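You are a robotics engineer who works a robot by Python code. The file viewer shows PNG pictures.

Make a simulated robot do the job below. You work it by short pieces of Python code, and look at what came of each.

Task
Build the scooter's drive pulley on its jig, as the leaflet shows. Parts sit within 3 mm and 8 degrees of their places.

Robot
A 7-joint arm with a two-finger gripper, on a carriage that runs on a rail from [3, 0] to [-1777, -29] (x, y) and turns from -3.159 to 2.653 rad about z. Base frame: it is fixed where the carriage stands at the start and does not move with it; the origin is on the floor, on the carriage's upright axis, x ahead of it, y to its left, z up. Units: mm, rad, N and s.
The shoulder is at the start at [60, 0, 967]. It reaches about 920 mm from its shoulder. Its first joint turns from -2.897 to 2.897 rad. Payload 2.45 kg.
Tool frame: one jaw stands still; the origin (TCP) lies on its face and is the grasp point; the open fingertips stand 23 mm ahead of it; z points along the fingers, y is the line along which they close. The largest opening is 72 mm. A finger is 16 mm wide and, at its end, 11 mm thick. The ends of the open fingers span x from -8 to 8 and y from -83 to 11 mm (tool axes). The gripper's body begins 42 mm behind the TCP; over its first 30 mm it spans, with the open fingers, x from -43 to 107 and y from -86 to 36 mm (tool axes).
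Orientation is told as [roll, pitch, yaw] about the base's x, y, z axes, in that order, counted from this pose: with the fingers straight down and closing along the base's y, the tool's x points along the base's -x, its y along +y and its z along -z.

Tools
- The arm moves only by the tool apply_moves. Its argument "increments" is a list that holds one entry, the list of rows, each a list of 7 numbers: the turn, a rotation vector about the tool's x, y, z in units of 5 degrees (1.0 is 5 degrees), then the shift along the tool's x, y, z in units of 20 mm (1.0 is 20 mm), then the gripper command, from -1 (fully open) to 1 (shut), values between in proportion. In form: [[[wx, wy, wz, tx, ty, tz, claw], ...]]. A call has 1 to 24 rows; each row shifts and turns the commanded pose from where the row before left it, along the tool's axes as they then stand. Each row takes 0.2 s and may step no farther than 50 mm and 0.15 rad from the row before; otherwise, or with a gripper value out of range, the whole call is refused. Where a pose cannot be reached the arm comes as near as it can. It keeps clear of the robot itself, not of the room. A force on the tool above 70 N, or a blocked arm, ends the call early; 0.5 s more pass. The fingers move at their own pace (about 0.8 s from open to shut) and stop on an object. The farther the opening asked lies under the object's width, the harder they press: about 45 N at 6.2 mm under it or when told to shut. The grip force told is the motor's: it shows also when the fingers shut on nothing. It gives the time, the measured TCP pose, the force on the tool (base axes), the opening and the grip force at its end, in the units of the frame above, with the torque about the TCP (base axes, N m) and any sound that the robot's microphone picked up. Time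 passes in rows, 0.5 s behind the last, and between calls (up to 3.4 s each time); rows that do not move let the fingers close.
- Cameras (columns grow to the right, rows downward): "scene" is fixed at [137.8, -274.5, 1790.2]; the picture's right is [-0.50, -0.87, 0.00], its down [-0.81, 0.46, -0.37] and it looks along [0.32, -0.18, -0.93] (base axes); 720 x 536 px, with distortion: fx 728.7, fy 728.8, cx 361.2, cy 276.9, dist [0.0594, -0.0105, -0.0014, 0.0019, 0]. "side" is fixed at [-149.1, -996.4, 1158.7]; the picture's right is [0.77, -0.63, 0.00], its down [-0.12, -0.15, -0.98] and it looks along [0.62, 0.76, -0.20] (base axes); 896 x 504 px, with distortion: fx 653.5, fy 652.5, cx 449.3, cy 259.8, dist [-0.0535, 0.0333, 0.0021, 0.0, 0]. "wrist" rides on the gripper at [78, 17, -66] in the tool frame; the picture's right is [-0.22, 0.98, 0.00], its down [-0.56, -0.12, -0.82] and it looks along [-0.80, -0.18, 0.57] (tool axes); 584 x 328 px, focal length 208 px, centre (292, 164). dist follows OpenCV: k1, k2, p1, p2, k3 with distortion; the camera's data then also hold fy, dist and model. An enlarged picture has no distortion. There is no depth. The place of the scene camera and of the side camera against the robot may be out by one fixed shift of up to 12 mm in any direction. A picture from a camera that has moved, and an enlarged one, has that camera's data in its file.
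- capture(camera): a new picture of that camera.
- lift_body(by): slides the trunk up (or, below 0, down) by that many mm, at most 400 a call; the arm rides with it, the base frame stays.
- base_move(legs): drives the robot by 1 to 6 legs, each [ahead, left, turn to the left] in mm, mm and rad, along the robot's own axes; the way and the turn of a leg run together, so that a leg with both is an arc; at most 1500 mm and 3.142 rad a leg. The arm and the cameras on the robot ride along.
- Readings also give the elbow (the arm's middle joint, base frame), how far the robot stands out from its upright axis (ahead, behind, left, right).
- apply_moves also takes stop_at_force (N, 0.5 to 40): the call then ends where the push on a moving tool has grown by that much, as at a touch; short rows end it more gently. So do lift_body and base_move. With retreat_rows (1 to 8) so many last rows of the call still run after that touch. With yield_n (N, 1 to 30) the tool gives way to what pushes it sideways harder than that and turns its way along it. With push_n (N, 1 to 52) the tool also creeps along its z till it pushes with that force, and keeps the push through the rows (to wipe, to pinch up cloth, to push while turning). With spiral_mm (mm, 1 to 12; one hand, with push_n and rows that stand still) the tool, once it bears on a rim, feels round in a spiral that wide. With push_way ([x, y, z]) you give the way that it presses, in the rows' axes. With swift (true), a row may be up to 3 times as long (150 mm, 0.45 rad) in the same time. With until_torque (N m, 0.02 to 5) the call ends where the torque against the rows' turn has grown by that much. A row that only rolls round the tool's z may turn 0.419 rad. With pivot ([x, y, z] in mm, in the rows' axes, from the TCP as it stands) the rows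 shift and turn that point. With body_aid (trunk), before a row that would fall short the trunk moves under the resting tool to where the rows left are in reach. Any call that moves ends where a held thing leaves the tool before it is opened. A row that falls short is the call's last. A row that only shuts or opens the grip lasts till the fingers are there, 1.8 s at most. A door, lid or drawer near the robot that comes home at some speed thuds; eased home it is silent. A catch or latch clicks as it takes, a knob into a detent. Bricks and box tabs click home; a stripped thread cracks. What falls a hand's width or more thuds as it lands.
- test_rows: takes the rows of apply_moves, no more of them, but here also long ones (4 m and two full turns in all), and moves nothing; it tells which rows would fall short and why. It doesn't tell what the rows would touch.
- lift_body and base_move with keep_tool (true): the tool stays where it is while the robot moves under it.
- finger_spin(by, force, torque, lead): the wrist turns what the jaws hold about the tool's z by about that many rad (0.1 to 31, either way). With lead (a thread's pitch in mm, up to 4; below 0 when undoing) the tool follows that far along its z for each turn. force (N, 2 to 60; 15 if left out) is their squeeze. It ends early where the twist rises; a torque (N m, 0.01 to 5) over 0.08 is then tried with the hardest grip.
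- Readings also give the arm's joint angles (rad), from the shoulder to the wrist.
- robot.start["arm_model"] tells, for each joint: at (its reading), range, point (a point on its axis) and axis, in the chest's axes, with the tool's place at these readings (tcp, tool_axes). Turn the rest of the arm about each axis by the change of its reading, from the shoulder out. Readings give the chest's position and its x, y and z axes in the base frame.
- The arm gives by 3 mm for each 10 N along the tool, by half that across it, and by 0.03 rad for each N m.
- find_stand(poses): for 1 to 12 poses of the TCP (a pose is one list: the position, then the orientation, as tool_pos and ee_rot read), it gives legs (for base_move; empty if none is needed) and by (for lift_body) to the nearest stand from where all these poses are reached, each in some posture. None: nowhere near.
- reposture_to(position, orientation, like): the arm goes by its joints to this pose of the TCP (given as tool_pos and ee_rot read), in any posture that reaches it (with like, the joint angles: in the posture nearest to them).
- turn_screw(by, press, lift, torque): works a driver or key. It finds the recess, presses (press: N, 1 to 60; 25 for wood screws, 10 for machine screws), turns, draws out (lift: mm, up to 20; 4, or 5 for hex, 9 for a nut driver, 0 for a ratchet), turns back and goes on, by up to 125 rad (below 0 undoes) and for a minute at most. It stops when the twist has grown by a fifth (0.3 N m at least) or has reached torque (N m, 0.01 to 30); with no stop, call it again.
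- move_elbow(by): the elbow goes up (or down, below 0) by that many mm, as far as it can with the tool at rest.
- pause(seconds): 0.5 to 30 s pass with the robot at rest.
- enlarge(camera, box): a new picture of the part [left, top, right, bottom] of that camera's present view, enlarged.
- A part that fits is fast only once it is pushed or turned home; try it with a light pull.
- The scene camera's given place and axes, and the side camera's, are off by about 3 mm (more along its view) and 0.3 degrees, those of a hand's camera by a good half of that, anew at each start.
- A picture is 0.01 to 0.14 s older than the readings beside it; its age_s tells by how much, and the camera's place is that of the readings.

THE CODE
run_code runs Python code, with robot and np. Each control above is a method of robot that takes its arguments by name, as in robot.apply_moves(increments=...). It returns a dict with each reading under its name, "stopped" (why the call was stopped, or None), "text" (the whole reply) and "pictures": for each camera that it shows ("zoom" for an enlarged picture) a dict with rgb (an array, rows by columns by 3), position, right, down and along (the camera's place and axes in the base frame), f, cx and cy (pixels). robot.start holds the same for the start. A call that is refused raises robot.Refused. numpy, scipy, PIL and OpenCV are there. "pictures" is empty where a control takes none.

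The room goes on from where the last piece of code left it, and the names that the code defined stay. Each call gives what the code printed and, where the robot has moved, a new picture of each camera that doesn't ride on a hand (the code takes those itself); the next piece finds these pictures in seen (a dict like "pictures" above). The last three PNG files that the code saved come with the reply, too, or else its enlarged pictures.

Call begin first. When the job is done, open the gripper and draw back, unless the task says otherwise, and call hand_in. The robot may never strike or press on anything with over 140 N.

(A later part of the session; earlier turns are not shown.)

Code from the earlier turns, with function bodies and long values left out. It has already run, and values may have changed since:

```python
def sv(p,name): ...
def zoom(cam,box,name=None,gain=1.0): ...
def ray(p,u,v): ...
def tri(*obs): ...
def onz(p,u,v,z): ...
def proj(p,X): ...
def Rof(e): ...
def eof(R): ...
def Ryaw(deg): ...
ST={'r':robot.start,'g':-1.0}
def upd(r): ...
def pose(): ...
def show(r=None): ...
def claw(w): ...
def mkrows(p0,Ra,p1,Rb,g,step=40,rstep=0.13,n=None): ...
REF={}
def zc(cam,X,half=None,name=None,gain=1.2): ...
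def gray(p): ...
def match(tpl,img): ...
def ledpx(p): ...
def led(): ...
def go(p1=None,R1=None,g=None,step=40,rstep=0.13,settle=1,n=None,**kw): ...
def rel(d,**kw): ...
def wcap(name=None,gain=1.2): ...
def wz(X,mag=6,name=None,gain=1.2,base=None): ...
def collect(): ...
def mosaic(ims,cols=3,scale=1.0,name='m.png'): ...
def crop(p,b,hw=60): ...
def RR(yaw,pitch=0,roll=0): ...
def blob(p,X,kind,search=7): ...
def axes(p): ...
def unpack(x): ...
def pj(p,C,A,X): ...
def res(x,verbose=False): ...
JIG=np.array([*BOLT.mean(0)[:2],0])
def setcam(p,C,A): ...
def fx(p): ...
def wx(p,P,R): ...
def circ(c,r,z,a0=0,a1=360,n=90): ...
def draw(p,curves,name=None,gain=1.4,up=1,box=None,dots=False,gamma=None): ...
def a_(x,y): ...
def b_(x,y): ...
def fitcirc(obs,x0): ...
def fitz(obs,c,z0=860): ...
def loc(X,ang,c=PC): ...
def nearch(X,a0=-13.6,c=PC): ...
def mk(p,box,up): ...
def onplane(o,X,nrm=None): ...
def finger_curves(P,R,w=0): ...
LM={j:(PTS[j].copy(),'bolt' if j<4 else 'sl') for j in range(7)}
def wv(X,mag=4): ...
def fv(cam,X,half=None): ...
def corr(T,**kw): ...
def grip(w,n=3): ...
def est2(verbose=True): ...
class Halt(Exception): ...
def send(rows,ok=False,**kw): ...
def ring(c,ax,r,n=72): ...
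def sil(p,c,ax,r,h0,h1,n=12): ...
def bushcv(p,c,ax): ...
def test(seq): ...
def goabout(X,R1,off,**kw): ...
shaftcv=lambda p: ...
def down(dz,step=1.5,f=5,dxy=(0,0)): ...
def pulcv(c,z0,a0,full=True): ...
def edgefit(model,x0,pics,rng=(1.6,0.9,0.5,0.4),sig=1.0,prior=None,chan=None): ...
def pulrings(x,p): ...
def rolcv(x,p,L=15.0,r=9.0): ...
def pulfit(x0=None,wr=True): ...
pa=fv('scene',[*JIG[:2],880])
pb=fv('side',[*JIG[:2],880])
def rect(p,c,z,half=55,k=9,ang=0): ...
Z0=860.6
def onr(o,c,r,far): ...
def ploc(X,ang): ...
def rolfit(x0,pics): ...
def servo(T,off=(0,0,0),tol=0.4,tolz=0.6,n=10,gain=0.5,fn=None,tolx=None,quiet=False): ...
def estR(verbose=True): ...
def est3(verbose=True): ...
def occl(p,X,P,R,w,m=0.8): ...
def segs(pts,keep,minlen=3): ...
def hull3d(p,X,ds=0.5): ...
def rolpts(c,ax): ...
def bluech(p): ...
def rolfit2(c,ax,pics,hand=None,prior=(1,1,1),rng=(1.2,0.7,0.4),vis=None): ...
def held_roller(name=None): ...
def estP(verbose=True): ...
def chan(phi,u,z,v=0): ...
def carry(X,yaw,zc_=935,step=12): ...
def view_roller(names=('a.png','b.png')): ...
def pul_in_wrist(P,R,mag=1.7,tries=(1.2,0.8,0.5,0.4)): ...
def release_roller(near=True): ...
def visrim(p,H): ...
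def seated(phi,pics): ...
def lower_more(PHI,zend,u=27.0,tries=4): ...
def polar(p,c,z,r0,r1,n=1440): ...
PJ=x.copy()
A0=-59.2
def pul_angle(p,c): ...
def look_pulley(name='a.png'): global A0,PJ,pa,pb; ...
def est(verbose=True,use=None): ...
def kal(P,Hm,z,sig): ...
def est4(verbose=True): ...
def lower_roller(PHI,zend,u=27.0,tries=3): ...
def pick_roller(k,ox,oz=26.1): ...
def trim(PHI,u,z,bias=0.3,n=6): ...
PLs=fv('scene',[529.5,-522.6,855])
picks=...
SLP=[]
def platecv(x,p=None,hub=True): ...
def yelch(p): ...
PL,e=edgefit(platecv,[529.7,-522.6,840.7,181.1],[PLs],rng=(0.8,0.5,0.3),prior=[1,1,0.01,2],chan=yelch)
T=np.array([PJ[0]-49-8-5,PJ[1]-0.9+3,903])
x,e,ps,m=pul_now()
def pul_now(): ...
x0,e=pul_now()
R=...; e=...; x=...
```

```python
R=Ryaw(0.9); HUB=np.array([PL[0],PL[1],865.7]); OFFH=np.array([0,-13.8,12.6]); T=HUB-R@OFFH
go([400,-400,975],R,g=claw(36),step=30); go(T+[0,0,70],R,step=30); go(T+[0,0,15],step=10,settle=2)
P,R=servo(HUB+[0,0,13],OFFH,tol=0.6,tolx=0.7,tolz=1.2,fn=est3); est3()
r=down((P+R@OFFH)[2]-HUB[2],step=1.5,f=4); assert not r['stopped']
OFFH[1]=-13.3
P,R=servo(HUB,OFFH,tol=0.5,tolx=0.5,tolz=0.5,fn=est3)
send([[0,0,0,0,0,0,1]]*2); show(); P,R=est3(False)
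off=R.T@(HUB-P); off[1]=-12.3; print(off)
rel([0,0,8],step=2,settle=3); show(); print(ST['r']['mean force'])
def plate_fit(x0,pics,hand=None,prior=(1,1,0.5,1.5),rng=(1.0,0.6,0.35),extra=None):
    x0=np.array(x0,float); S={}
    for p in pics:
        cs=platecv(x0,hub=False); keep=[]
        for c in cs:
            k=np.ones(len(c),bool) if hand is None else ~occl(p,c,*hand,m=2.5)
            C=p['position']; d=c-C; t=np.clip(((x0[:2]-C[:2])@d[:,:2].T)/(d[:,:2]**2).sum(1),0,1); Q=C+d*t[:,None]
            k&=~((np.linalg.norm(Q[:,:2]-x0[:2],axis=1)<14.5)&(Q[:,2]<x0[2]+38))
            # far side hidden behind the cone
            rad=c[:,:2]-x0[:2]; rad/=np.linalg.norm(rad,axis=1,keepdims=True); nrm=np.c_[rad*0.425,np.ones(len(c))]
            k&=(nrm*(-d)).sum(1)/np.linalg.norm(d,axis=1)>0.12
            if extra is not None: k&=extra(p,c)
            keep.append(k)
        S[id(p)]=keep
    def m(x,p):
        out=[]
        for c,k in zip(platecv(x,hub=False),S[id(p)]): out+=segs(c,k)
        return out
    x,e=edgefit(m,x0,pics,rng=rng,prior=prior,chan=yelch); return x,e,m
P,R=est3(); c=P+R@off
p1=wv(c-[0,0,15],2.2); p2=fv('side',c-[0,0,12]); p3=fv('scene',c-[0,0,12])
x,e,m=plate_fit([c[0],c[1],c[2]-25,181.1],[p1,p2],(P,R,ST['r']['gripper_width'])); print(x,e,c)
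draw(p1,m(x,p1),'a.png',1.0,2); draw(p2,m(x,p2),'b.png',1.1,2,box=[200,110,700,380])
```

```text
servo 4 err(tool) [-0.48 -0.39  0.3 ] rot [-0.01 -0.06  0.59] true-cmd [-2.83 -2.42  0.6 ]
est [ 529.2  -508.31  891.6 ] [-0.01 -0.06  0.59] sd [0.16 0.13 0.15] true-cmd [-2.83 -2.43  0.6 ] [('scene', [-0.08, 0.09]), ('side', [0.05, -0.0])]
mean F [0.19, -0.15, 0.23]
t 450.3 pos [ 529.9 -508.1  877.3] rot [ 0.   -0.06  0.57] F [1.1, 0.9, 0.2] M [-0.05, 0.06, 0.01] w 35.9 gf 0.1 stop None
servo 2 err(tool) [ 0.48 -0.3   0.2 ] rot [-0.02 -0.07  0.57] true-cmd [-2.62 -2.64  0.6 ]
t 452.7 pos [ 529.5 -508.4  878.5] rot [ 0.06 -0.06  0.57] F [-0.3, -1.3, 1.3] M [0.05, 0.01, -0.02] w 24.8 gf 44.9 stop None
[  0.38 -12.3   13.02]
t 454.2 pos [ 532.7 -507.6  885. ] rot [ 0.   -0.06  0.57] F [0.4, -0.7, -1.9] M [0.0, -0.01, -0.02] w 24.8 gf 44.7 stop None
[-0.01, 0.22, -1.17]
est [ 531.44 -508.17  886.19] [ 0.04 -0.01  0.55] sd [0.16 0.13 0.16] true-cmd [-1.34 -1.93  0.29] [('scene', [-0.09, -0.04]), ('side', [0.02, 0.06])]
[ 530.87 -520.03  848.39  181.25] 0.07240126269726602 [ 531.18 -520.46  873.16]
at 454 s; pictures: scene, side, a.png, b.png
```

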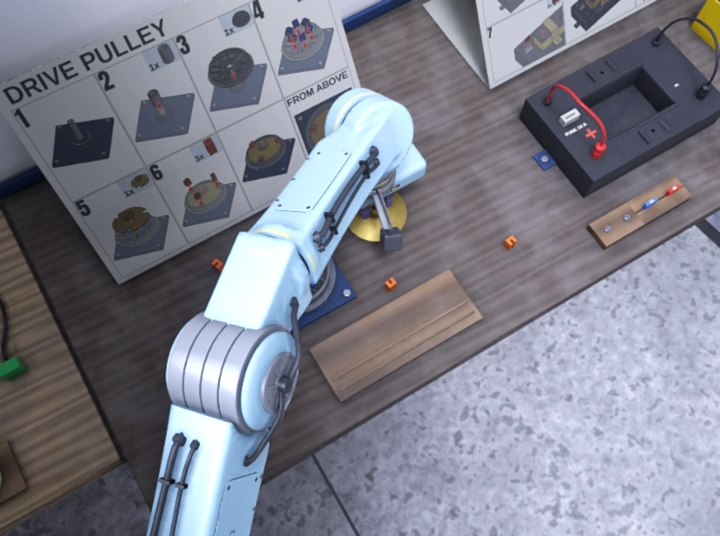

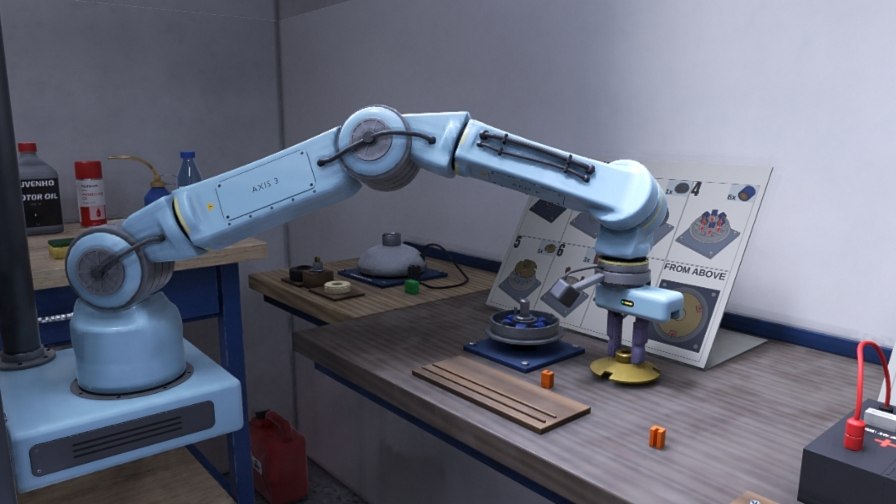

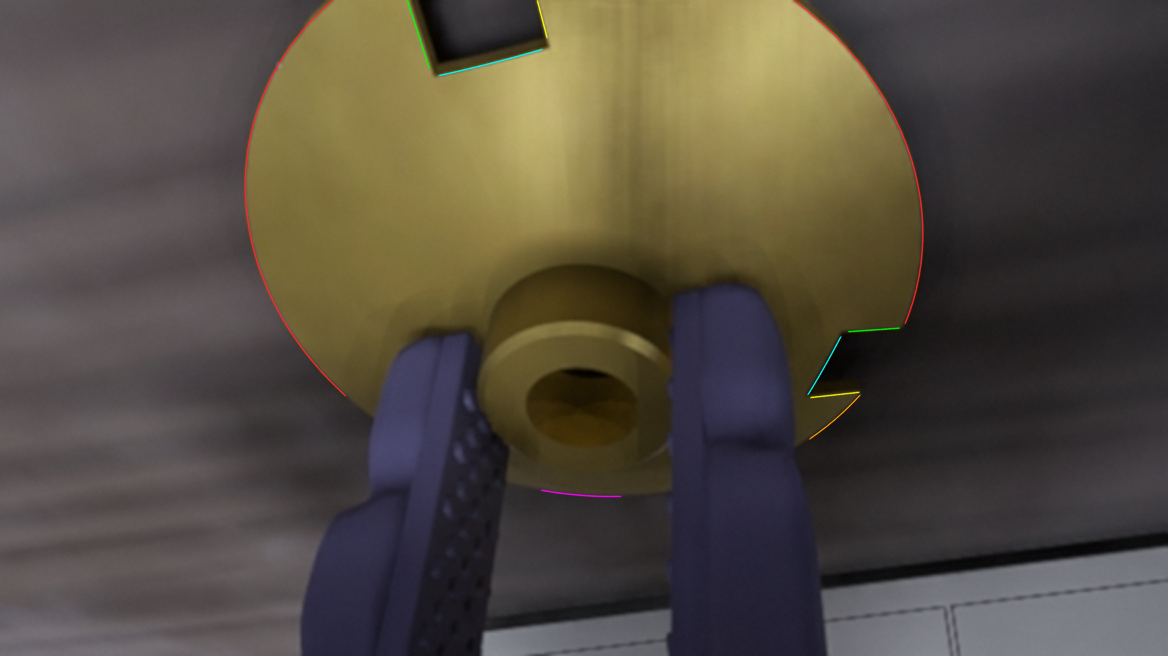

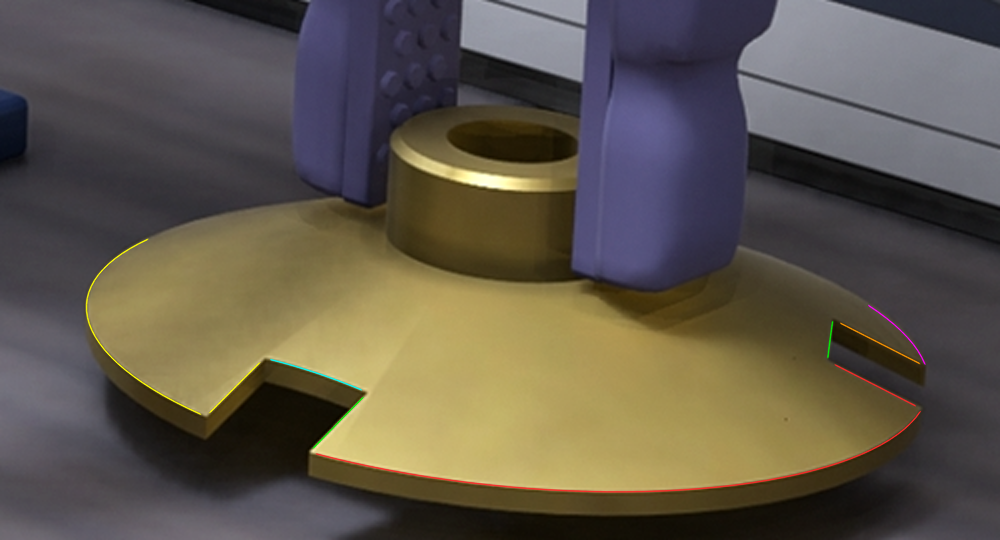

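```python
OFFL=R.T@(x[:3]-P); DANG=x[3]-np.degrees(eof(R)[2]); print(OFFL,DANG); ST['off']=None
ST['P']=ST['P']+np.array([-1.2,-0.8,0])
c=ST['P']+ST['R']@OFFL
goabout([c[0],c[1]+10,928],ST['R'],OFFL,step=8,settle=0); show()
YAW=A0+240-DANG
goabout([*JIG[:2],928],YAW,OFFL,step=10,settle=2); show()
P,R=servo([*JIG[:2],922],OFFL,tol=0.8,tolz=1.5)
r=down(10,step=2,f=4); assert not r['stopped']
P,R=servo([*JIG[:2],911],OFFL,tol=0.35,tolz=1.0); P,R=est2(); c=P+R@OFFL
p1=wv(c+[0,0,0],1.8); p2=fv('side',c)
x,e,m=plate_fit([*c,DANG+np.degrees(eof(R)[2])],[p1,p2],(P,R,ST['r']['gripper_width'])); print(x,e,c,A0+240)
draw(p1,m(x,p1),'a.png',1.0,2); draw(p2,m(x,p2)+pulcv(PJ,Z0,A0,False)[1:],'b.png',1.3,2,box=[200,90,700,440])
```

```text
[  0.69 -11.88  37.79] 180.702531133792
t 456.9 pos [ 530.9 -499.1  965.1] rot [ 0.   -0.06  0.57] F [0.1, 0.0, -1.9] M [0.01, -0.03, -0.01] w 24.8 gf 44.4 stop None
t 460.4 pos [ 496.  -359.1  966.6] rot [ 0.11 -0.11  1.6 ] F [0.1, 0.6, -1.0] M [0.01, 0.02, 0.04] w 24.8 gf 45.0 stop None
servo 3 err(tool) [ 0.43 -0.1   0.78] rot [ 0.09 -0.09  1.5 ] true-cmd [-0.21 -1.38  0.1 ]
mean F [-0.23, -0.01, -1.19]
t 464.1 pos [ 497.  -360.1  949.5] rot [ 0.11 -0.11  1.6 ] F [0.6, -0.8, -0.5] M [0.02, 0.02, -0.03] w 24.8 gf 44.4 stop None
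servo 3 err(tool) [-0.2   0.04  0.12] rot [ 0.08 -0.15  1.51] true-cmd [-0.23 -1.24 -0.35]
est [ 496.95 -359.62  948.93] [ 0.08 -0.15  1.51] sd [0.15 0.14 0.15] true-cmd [-0.23 -1.24 -0.35] [('scene', [-0.06, -0.04]), ('side', [-0.0, 0.04])]
[ 496.76 -371.53  910.76  182.46] 0.0887420434554284 [ 496.67 -371.46  911.12] 182.30375709602254
at 467 s; pictures: scene, side, a.png, b.png
```

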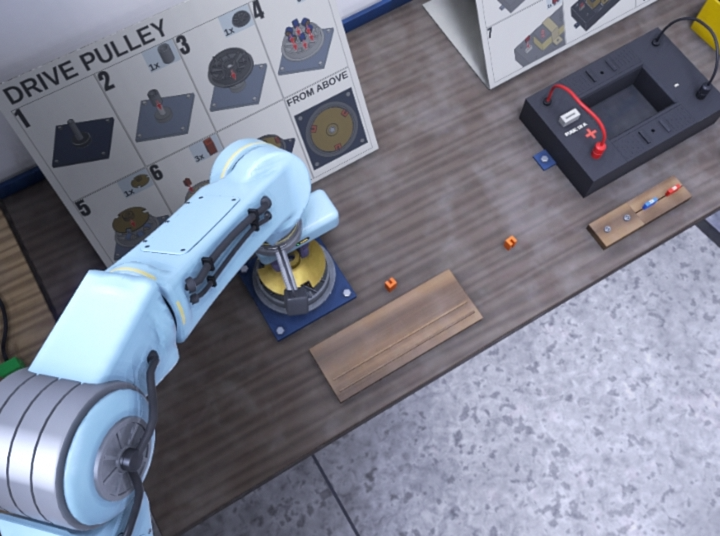

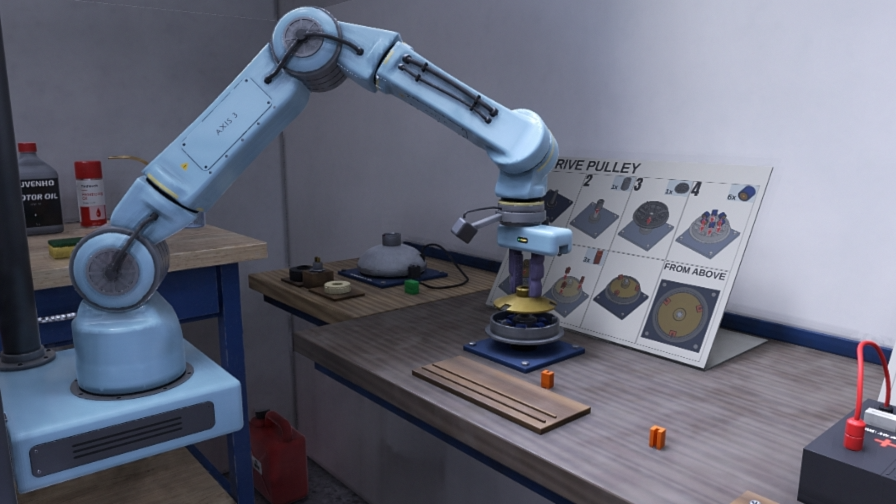

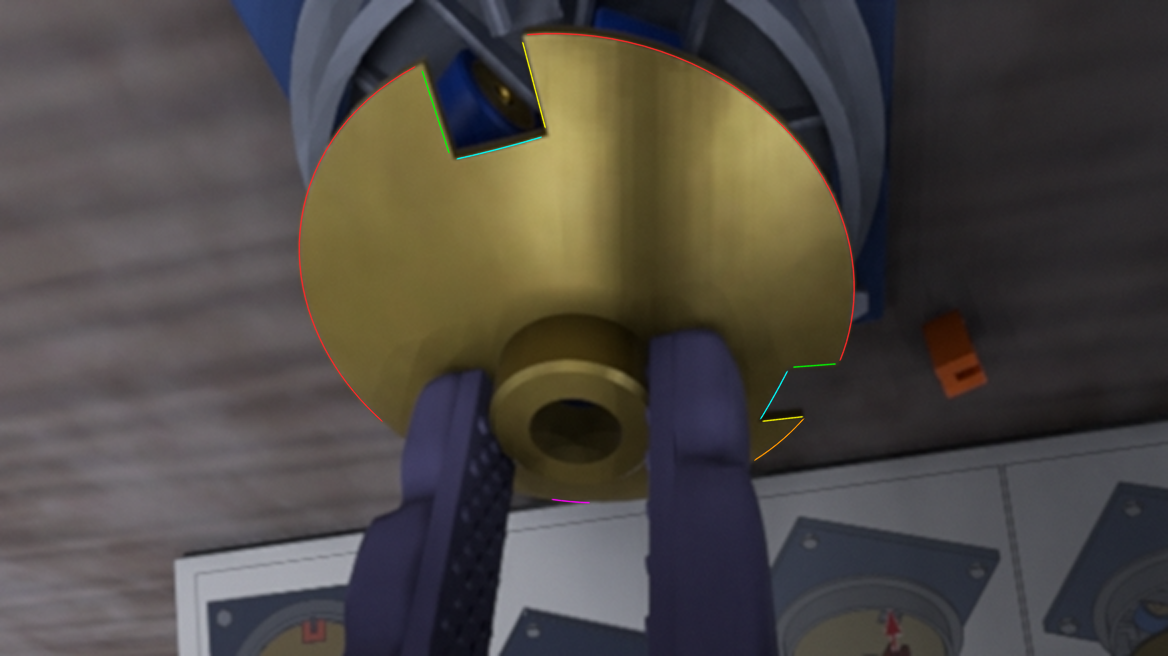

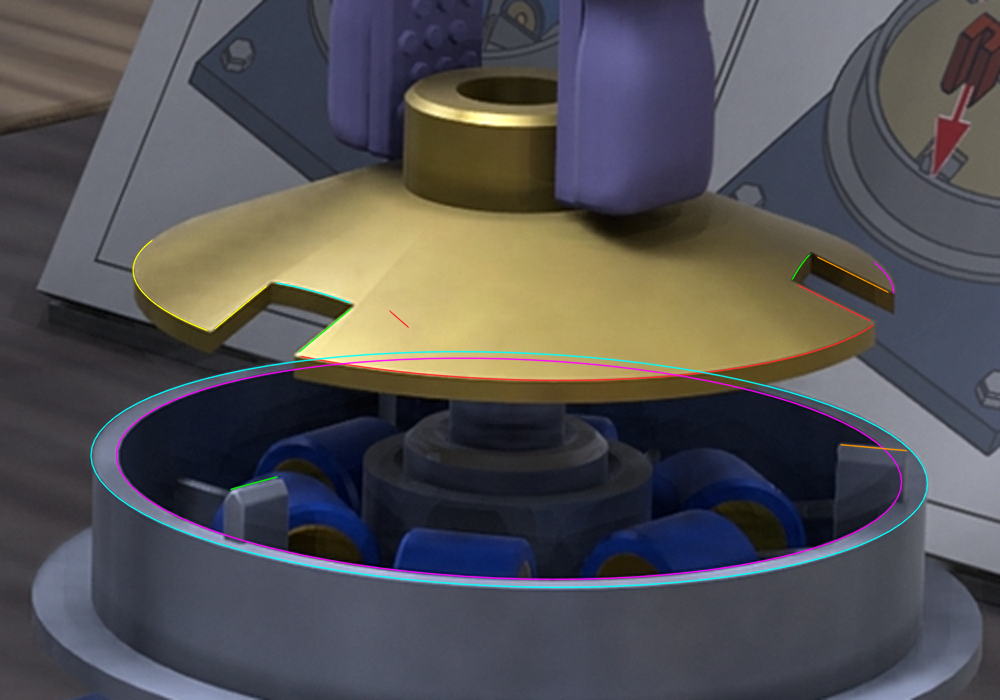

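```python
r=down(12,step=1,f=5); P,R=est2(); print(P+R@OFFL)
if not r['stopped']:
    e=JIG[:2]-(P+R@OFFL)[:2]; F=np.array(r['mean force'][:2])
    r=down(11,step=1,f=5,dxy=tuple(0.4*e+0.1*F)); P,R=est2(); print(P+R@OFFL)
c=P+R@OFFL
p1=wv(c,1.8); p2=fv('side',c+[0,0,8])
draw(p1,pulcv(PJ,Z0,A0,False)[1:],'a.png',1.2,2); draw(p2,pulcv(PJ,Z0,A0,False)[1:],'b.png',1.3,2,box=[200,90,700,440])
```

```text
mean F [-0.47, -0.14, -1.55]
t 469.6 pos [ 497.  -359.5  935.8] rot [ 0.11 -0.11  1.6 ] F [-0.3, 0.6, -1.3] M [0.02, 0.01, 0.0] w 24.8 gf 44.8 stop None
est [ 497.17 -359.32  936.12] [ 0.09 -0.14  1.51] sd [0.15 0.14 0.15] true-cmd [-0.01 -0.95 -1.16] [('scene', [-0.01, 0.02]), ('side', [-0.0, 0.03])]
[ 496.88 -371.15  898.3 ]
mean F [-2.08, 2.24, -1.27]
t 472.6 pos [ 497.1 -359.9  926. ] rot [ 0.17 -0.11  1.6 ] F [-2.4, 2.5, -1.0] M [0.05, 0.04, 0.04] w 24.6 gf 44.3 stop None
est [ 497.16 -359.72  926.2 ] [ 0.1  -0.08  1.48] sd [0.15 0.14 0.15] true-cmd [ 0.04 -1.22 -0.08] [('scene', [0.02, -0.06]), ('side', [-0.05, 0.04])]
[ 496.83 -371.54  888.39]
at 473 s; pictures: scene, side, a.png, b.png
```

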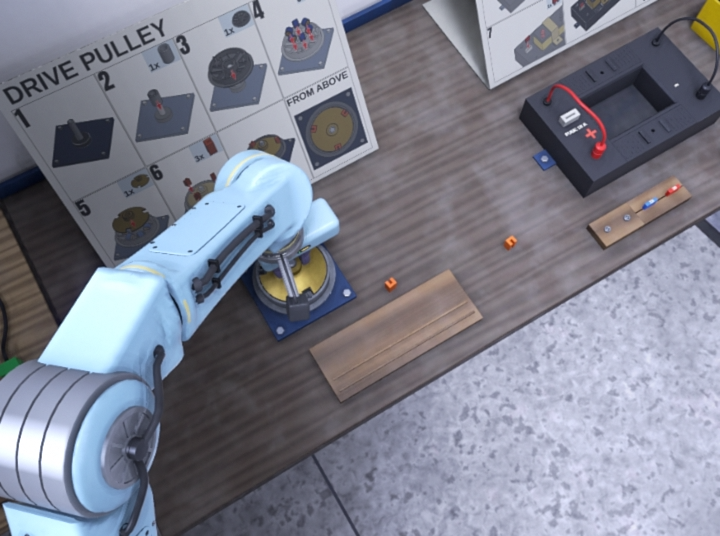

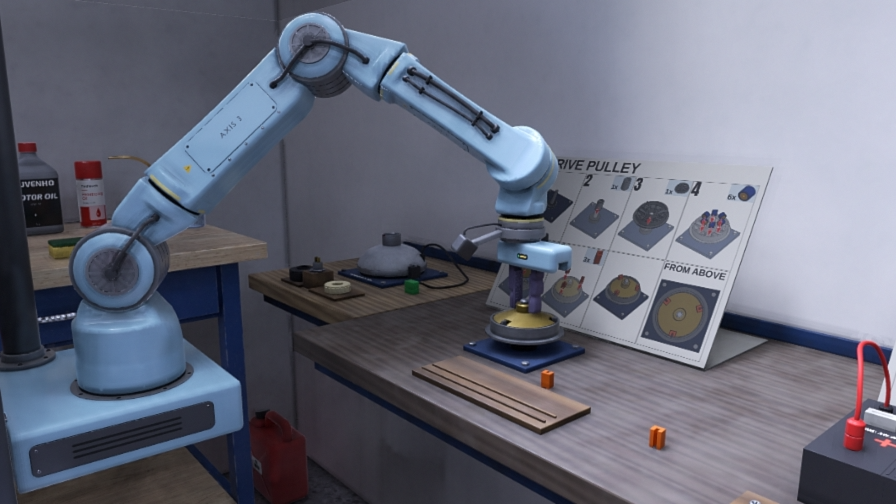

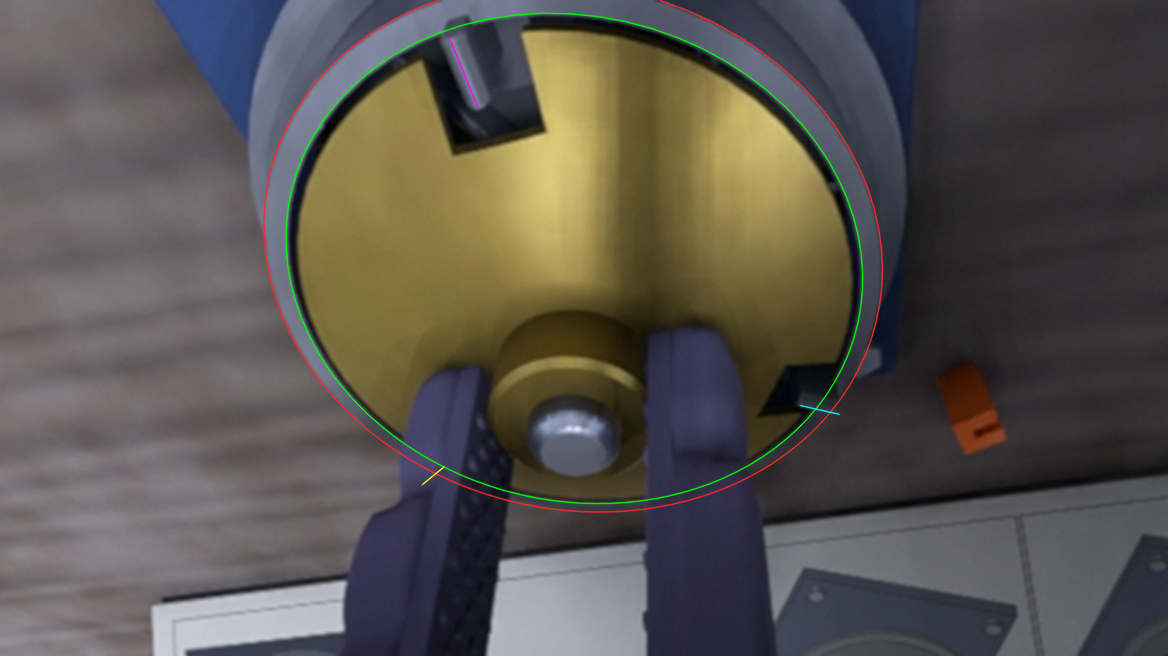

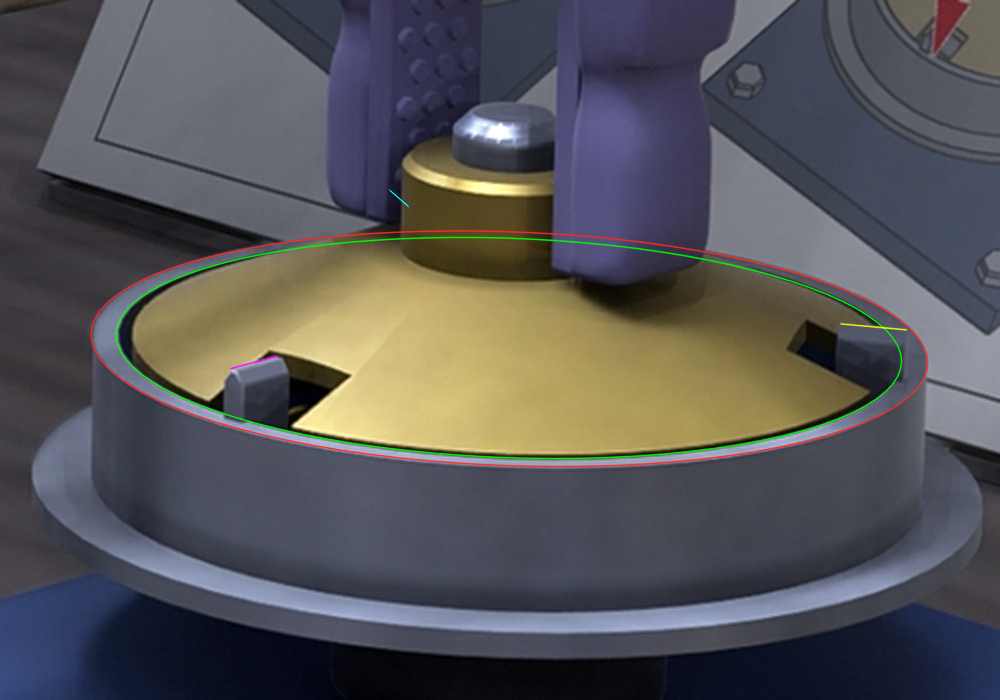

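```python
r=down(9,step=0.6,f=5,dxy=(-0.4,0.45)); P,R=est2(); c=P+R@OFFL; print(c, c[2]-Z0)
def notrim(p,c):
    C=p['position']; d=c-C; t=(Z0+30.3-C[2])/d[:,2]; Q=C+d*t[:,None]; return (np.linalg.norm(Q[:,:2]-PJ[:2],axis=1)<45.2)|(c[:,2]>Z0+30.3)
p1=wv(c,1.8); p2=fv('side',c+[0,0,8])
x,e,m=plate_fit([*c,DANG+np.degrees(eof(R)[2])],[p1,p2],(P,R,ST['r']['gripper_width']),extra=notrim); print(x,e,A0+240)
p3=wv(chan(A0+240,40,27),5)
draw(p3,platecv(x)+pulcv(PJ,Z0,A0,False)[1:],'a.png',1.4,2); draw(p2,m(x,p2)+pulcv(PJ,Z0,A0,False)[1:],'b.png',1.3,2,box=[200,90,700,440])
```

```text
STOP: stopped in row 13: the force on the tool changed by as much as was asked; the commanded pose now lies on the row's line, as far along as the tool got
t 475.8 pos [ 496.7 -360.1  922.3] rot [ 0.11 -0.11  1.6 ] F [1.0, 0.0, 0.1] M [-0.03, 0.0, 0.0] w 24.9 gf 44.7 stop stopped in row 13: the force on the tool changed by as much as was asked; the commanded pose now lies on the row's line, as far along as the tool got
mean F None
t 475.8 pos [ 496.7 -360.1  922.3] rot [ 0.11 -0.11  1.6 ] F [1.0, 0.0, 0.1] M [-0.03, 0.0, 0.0] w 24.9 gf 44.7 stop stopped in row 13: the force on the tool changed by as much as was asked; the commanded pose now lies on the row's line, as far along as the tool got
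est [ 496.65 -359.64  921.69] [ 0.08 -0.1   1.54] sd [0.15 0.14 0.15] true-cmd [-0.3  -1.34 -0.61] [('scene', [0.03, -0.07]), ('side', [-0.08, 0.02])]
[ 496.35 -371.48  883.88] 23.28380971078684
[ 496.5  -371.74  883.76  182.1 ] 0.10507439852534307 182.30375709602254
at 476 s; pictures: scene, side, a.png, b.png
```

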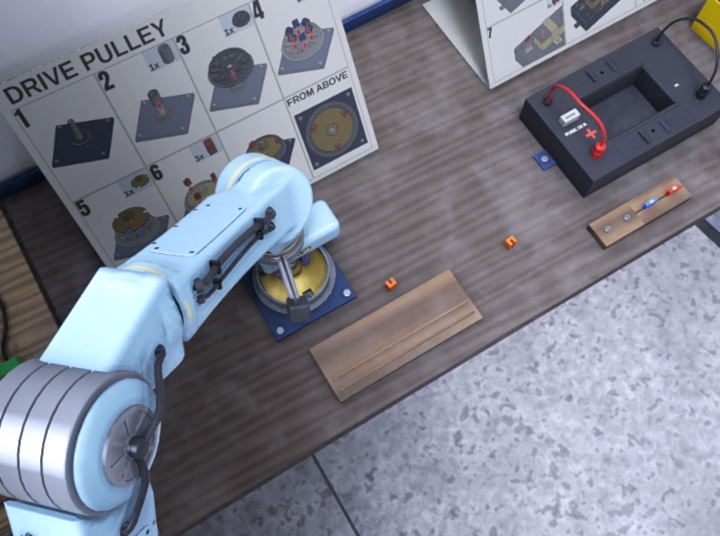

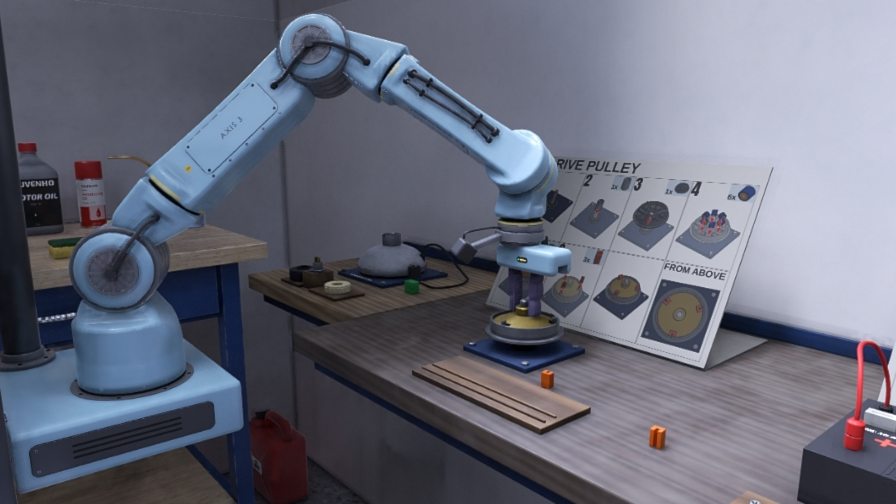

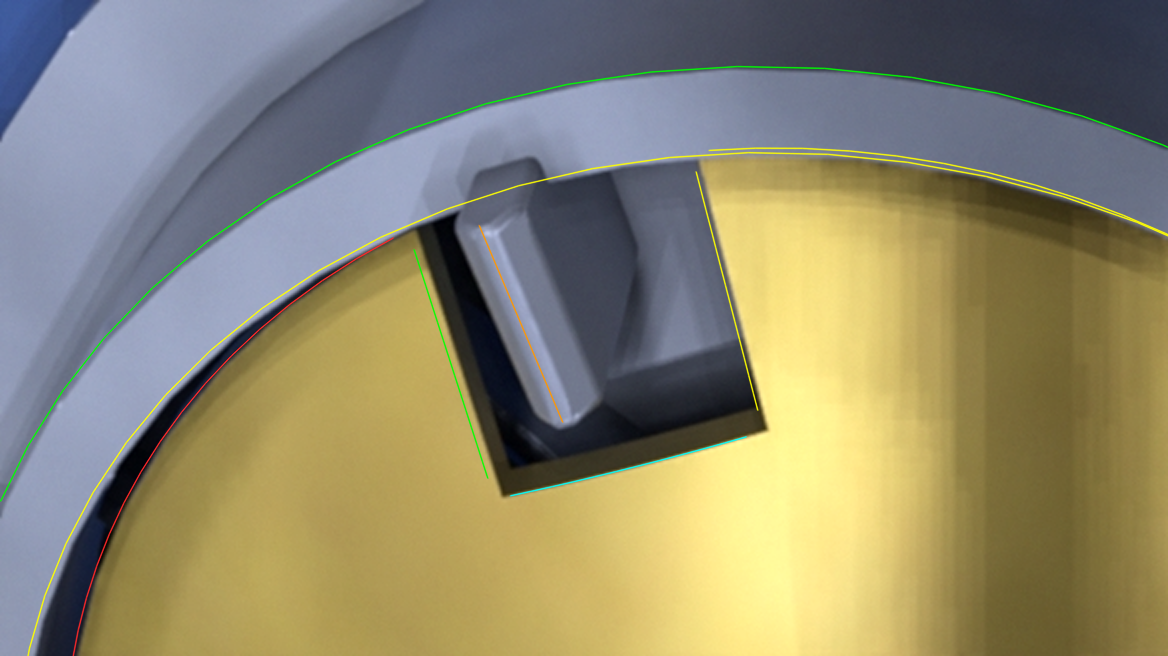

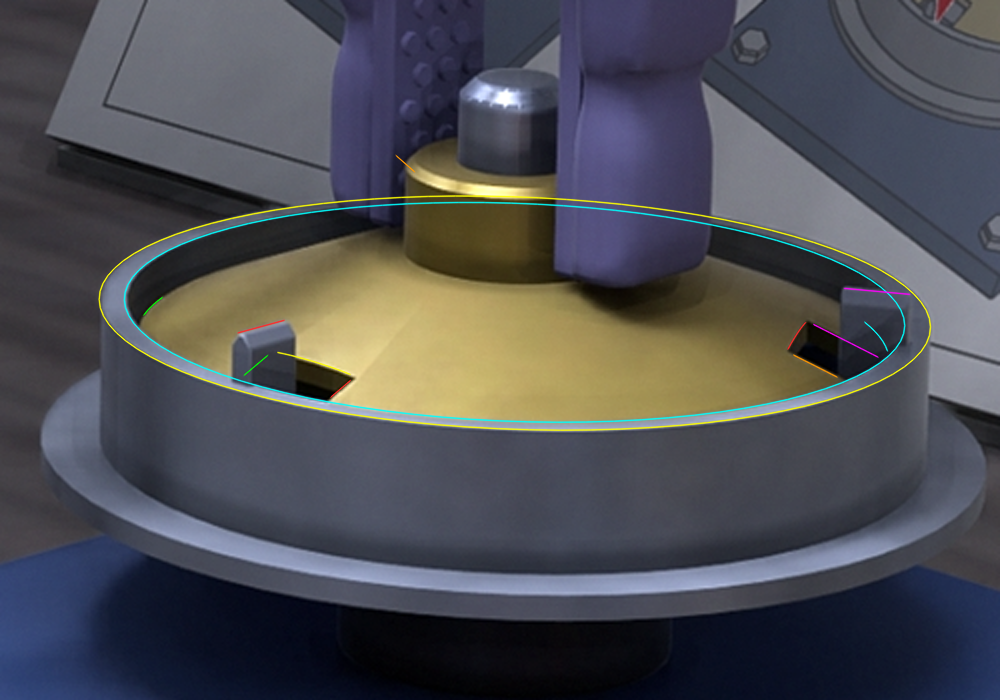

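```python
send([[0,0,0,0,0,0,claw(33)]]*2); show()
rel(ST['R']@np.array([0,2.5,-0.5]),step=3)
rel([0,0,22],step=5,stop_at_force=6); rel([0,0,35],step=15); go([345,-245,975],0.9,step=30,g=claw(20))
def ribcv(x,p,a0=None,ks=(0,1,2)):
    """edges of the ribs' tops; x = cx, cy, angle"""
    out=[]
    for k in ks:
        t=np.radians(x[2]+120*k); u=np.array([np.cos(t),np.sin(t),0]); v=np.array([-u[1],u[0],0]); c=np.array([x[0],x[1],Z0]); ez=np.array([0,0,1.])
        sg=np.sign((p['position']-c-43*u)@v)
        for w,z in ((1.5*sg,34.5),(-1.5*sg,34.5)): out.append(np.array([c+u*r+v*w+ez*z for r in np.linspace(40,46.3,12)]))
    return out
def look_plate():
    global pa,pb,PJ,PL,A0
    pa=fv('scene',[*JIG[:2],885]); pb=fv('side',[*JIG[:2],885])
    x,e=edgefit(lambda x,p:[circ(x[:2],r,Z0+30) for r in (48.95,45.9)],PJ[:2],[pa,pb]); PJ=np.array([*x,Z0]); print('pulley',PJ,round(e,3))
    PL,e,m=plate_fit(PL,[pa,pb],extra=notrim); print('plate',PL,round(e,3))
    return m
PL=x.copy(); m=look_plate()
ims=[]
for k in range(3):
    X=chan(A0+120*k,40,30); u,v=proj(pa,X)[0].round().astype(int)
    ims.append(draw(pa,platecv(PL)+pulcv(PJ,Z0,A0,False)[3:],gain=1.2,up=4,box=[u-55,max(v-55,0),u+55,max(v-55,0)+110]))
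mosaic(ims,3,1,'a.png'); draw(pa,[],'b.png',1.1,2,box=[100,20,640,530])
```

```text
t 476.7 pos [ 496.7 -359.8  922.3] rot [ 0.11 -0.11  1.6 ] F [-0.8, -0.3, 0.3] M [-0.02, -0.04, -0.02] w 32.5 gf 0.1 stop None
pulley [ 496.77 -371.6   860.6 ] 0.06
plate [ 496.58 -371.63  883.65  182.  ] 0.094
at 482 s; pictures: scene, side, a.png, b.png
```

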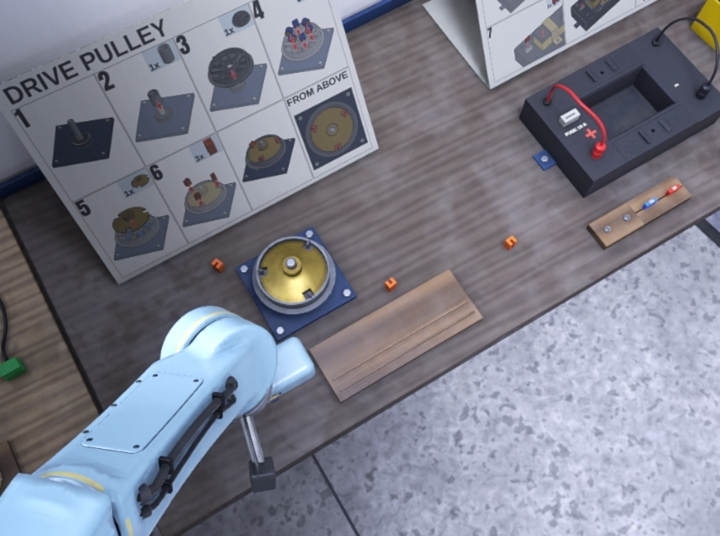

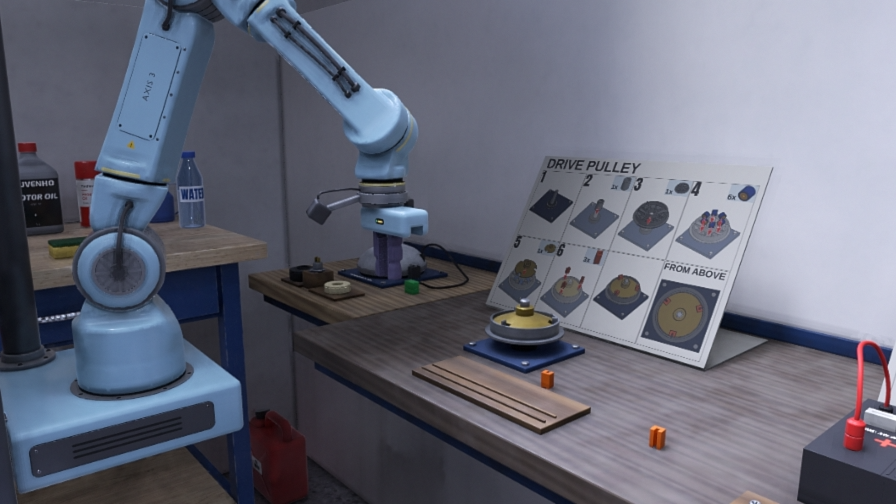

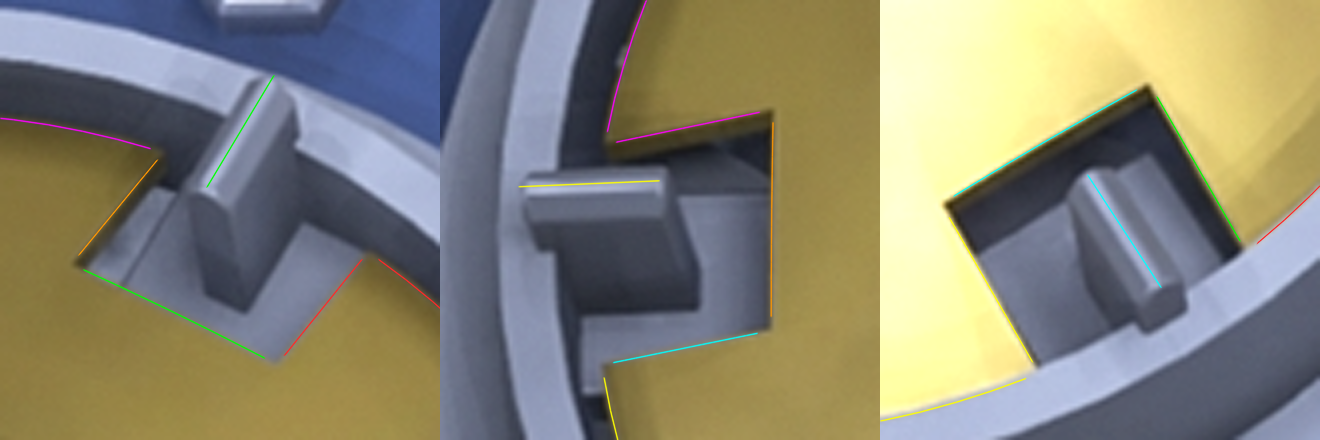

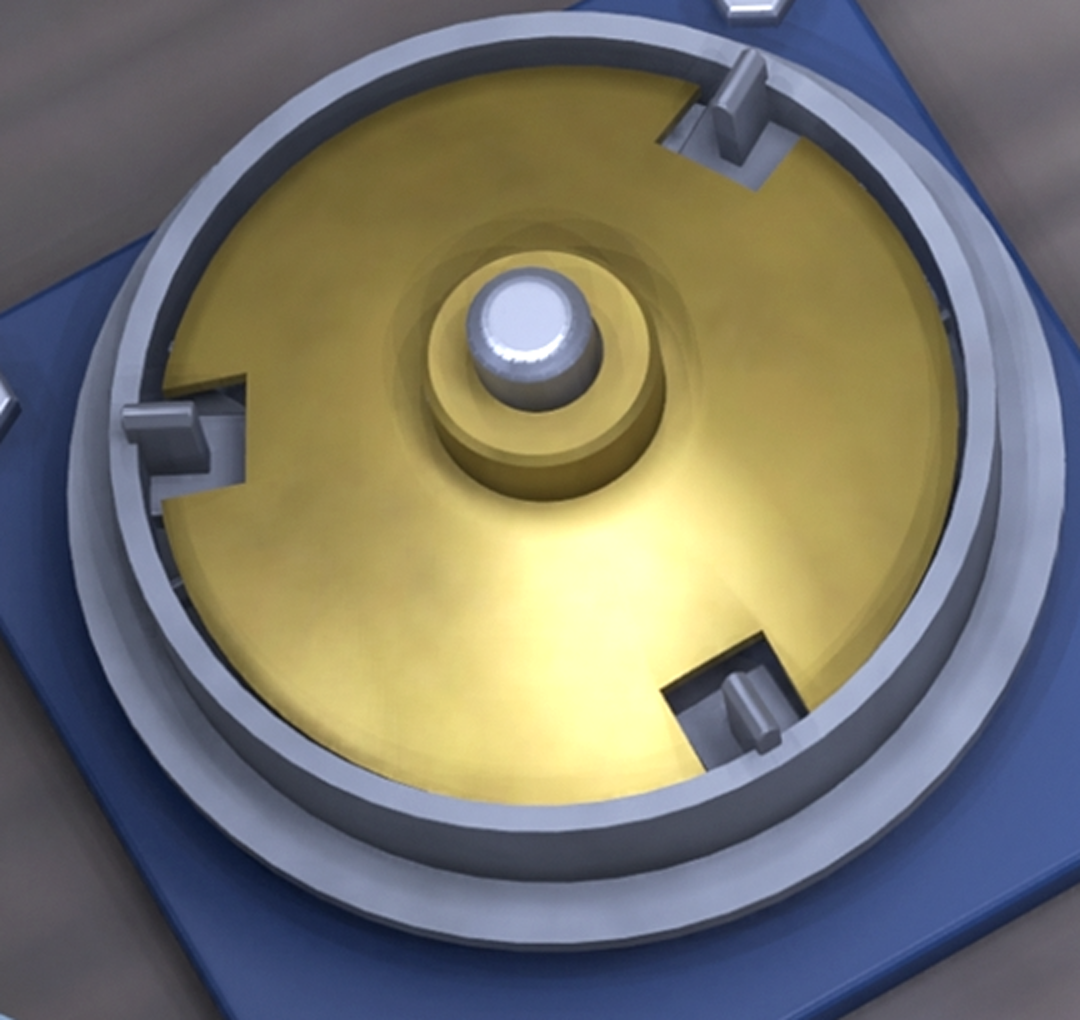

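```python
def slframe(x):
    t=np.radians(x[3]); u=np.array([np.cos(t),np.sin(t),0]); return np.array(x[:3],float),u,np.array([-u[1],u[0],0]),np.array([0,0,1.])
def slpts(x):
    c,u,v,ez=slframe(x)
    return np.array([c+a*5.05*u+b*w*v+z*ez for a in (1,-1) for b in (1,-1) for w,z in ((6,20),(6,1),(5,0))])
def slwire(x):
    c,u,v,ez=slframe(x); top=[(5.05,6),(5.05,2),(-1.35,2),(-1.35,-2),(5.05,-2),(5.05,-6),(-5.05,-6),(-5.05,6),(5.05,6)]
    out=[np.array([c+a*u+b*v+20*ez for a,b in top])]
    out+=[np.array([c+a*u+b*v+z*ez for z in (1,20)]) for a,b in top[:-1] if a>0 or abs(b)>5]
    return out
def orch(p):
    a=p['rgb'].astype(float)+10; return np.stack([np.log(a[...,0]/a[...,1])*1.5,np.log(a[...,0]/a[...,2])*0.5],-1)
def slfit(x0,pics,hand=None,prior=(1,1,1,0.5),rng=(1.2,0.7,0.4),vis=None):
    x0=np.array(x0,float); S={}; c,u,v,ez=slframe(x0); B=np.array([u,v,ez])
    for p in pics:
        H=hull3d(p,slpts(x0),0.35); Lc=(H-c)@B.T; keep=np.ones(len(H),bool) if hand is None else ~occl(p,H,*hand)
        keep&=~((np.abs(Lc[:,1])<3.2)&((Lc[:,2]<1.5)|(Lc[:,0]>0)))
        if vis is not None: keep&=vis(p,H)
        S[id(p)]=[(s-c)@B.T for s in segs(H,keep)]
    def m(x,p):
        c,u,v,ez=slframe(x); return [c+s@np.array([u,v,ez]) for s in S[id(p)]]
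    x,e=edgefit(m,x0,pics,rng=rng,prior=prior,chan=orch); return x,e,m
SX=[]
for j,nm in enumerate(('s1','s2','s3')):
    ps=[REF[nm]['scene']]+([REF[nm]['side']] if j!=1 else [])
    x,e,m=slfit([*SLP[j][:2],840.65,SLP[j][2]],ps,prior=(1,1,0.02,2)); print(nm,x,e); SX.append(x)
def est_pick(j):
    def fn(verbose=True):
        P,R=est(verbose,use=[k for k in LM if k!=4+j and k!=5])
        c=SX[j][:3]+[0,0,10]; p=wv(c,5)
        try: x,e,m=slfit(SX[j],[p],(P,R,ST['r']['gripper_width']),prior=(1,1,1,0.05),rng=(1.4,0.8,0.4))
        except Exception as ex: print(ex); return P,R
        d=c-p['position']; d/=np.linalg.norm(d); e1=np.cross(d,[0,0,1]); e1/=np.linalg.norm(e1); Hm=np.array([e1,np.cross(e1,d)]); z=-Hm@(x[:3]-SX[j][:3])
        if e<0.2: P=kal(P,Hm,z,0.15)
        if verbose: print('wrist slider',z,round(e,3),'->',P,np.sqrt(np.diag(ST['cov'])))
        ST['E']=(P,R); return P,R
    return fn
def approach_slider(j,yaw):
    R=Ryaw(yaw); off=np.array([0,-7.0,35.6]); T=SX[j][:3]-R@off
    go([*T[:2],max(ST['P'][2],T[2]+70)],R,g=claw(19),step=30); go(T+[0,0,14],step=10,settle=2)
    P,R=servo(SX[j][:3]+[0,0,11],off,tol=0.6,tolx=0.8,tolz=1.2,fn=est_pick(j)); P,R=est_pick(j)()
    p1=wv(SX[j][:3]+[0,0,14],5); p2=fv('side',SX[j][:3]+[0,0,14])
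    mosaic([draw(p1,slwire(SX[j]),gain=1.1,up=1.4),draw(p2,slwire(SX[j])+finger_curves(P,R,19),gain=1.1,up=1.6,box=[298,100,598,390])],2,1,'a.png')
approach_slider(2,SX[2][3]+180)
```

```text
s1 [ 425.57 -481.65  840.5     9.04] 0.07775764311997269
s2 [ 570.37 -289.82  840.65  113.72] 0.0585891082199229
s3 [ 394.96 -658.1   840.25 -173.39] 0.06324891250299906
EXTRA {'out of reach, approached as far as the arm can': 'row 14 (row 14: the arm is stretched; short by 24.0 mm and 0.0 rad)'}
EXTRA {'out of reach, approached as far as the arm can': 'row 1 (row 1: the arm is stretched; short by 7.0 mm and 0.0 rad)'}
EXTRA {'out of reach, approached as far as the arm can': 'row 1 (row 1: the arm is stretched; short by 4.0 mm and 0.0 rad)'}
EXTRA {'out of reach, approached as far as the arm can': 'row 1 (row 1: the arm is stretched; short by 4.0 mm and 0.0 rad)'}
EXTRA {'out of reach, approached as far as the arm can': 'row 1 (row 1: the arm is stretched; short by 4.0 mm and 0.0 rad)'}
EXTRA {'out of reach, approached as far as the arm can': 'row 1 (row 1: the arm is stretched; short by 5.0 mm and 0.0 rad)'}
EXTRA {'out of reach, approached as far as the arm can': 'row 1 (row 1: the arm is stretched; short by 5.0 mm and 0.0 rad)'}
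EXTRA {'out of reach, approached as far as the arm can': 'row 1 (row 1: the arm is stretched; short by 6.0 mm and 0.0 rad)'}
EXTRA {'out of reach, approached as far as the arm can': 'row 1 (row 1: the arm is stretched; short by 5.0 mm and 0.0 rad)'}
servo 9 err(tool) [ 0.21 -4.63 -0.29] rot [-0.23 -0.66  6.05] true-cmd [-4.69 61.79 -5.31]
est [ 393.93 -645.88  886.12] [-0.23 -0.66  6.05] sd [0.4  0.31 0.22] true-cmd [-4.29 62.32 -5.7 ] [(4, [0.0, 0.28]), ('side', [0.04, -0.04])]
wrist slider [0.78 0.3 ] 0.063 -> [ 393.53 -646.42  886.51] [0.17 0.12 0.15]
at 492 s; pictures: scene, side, a.png
```

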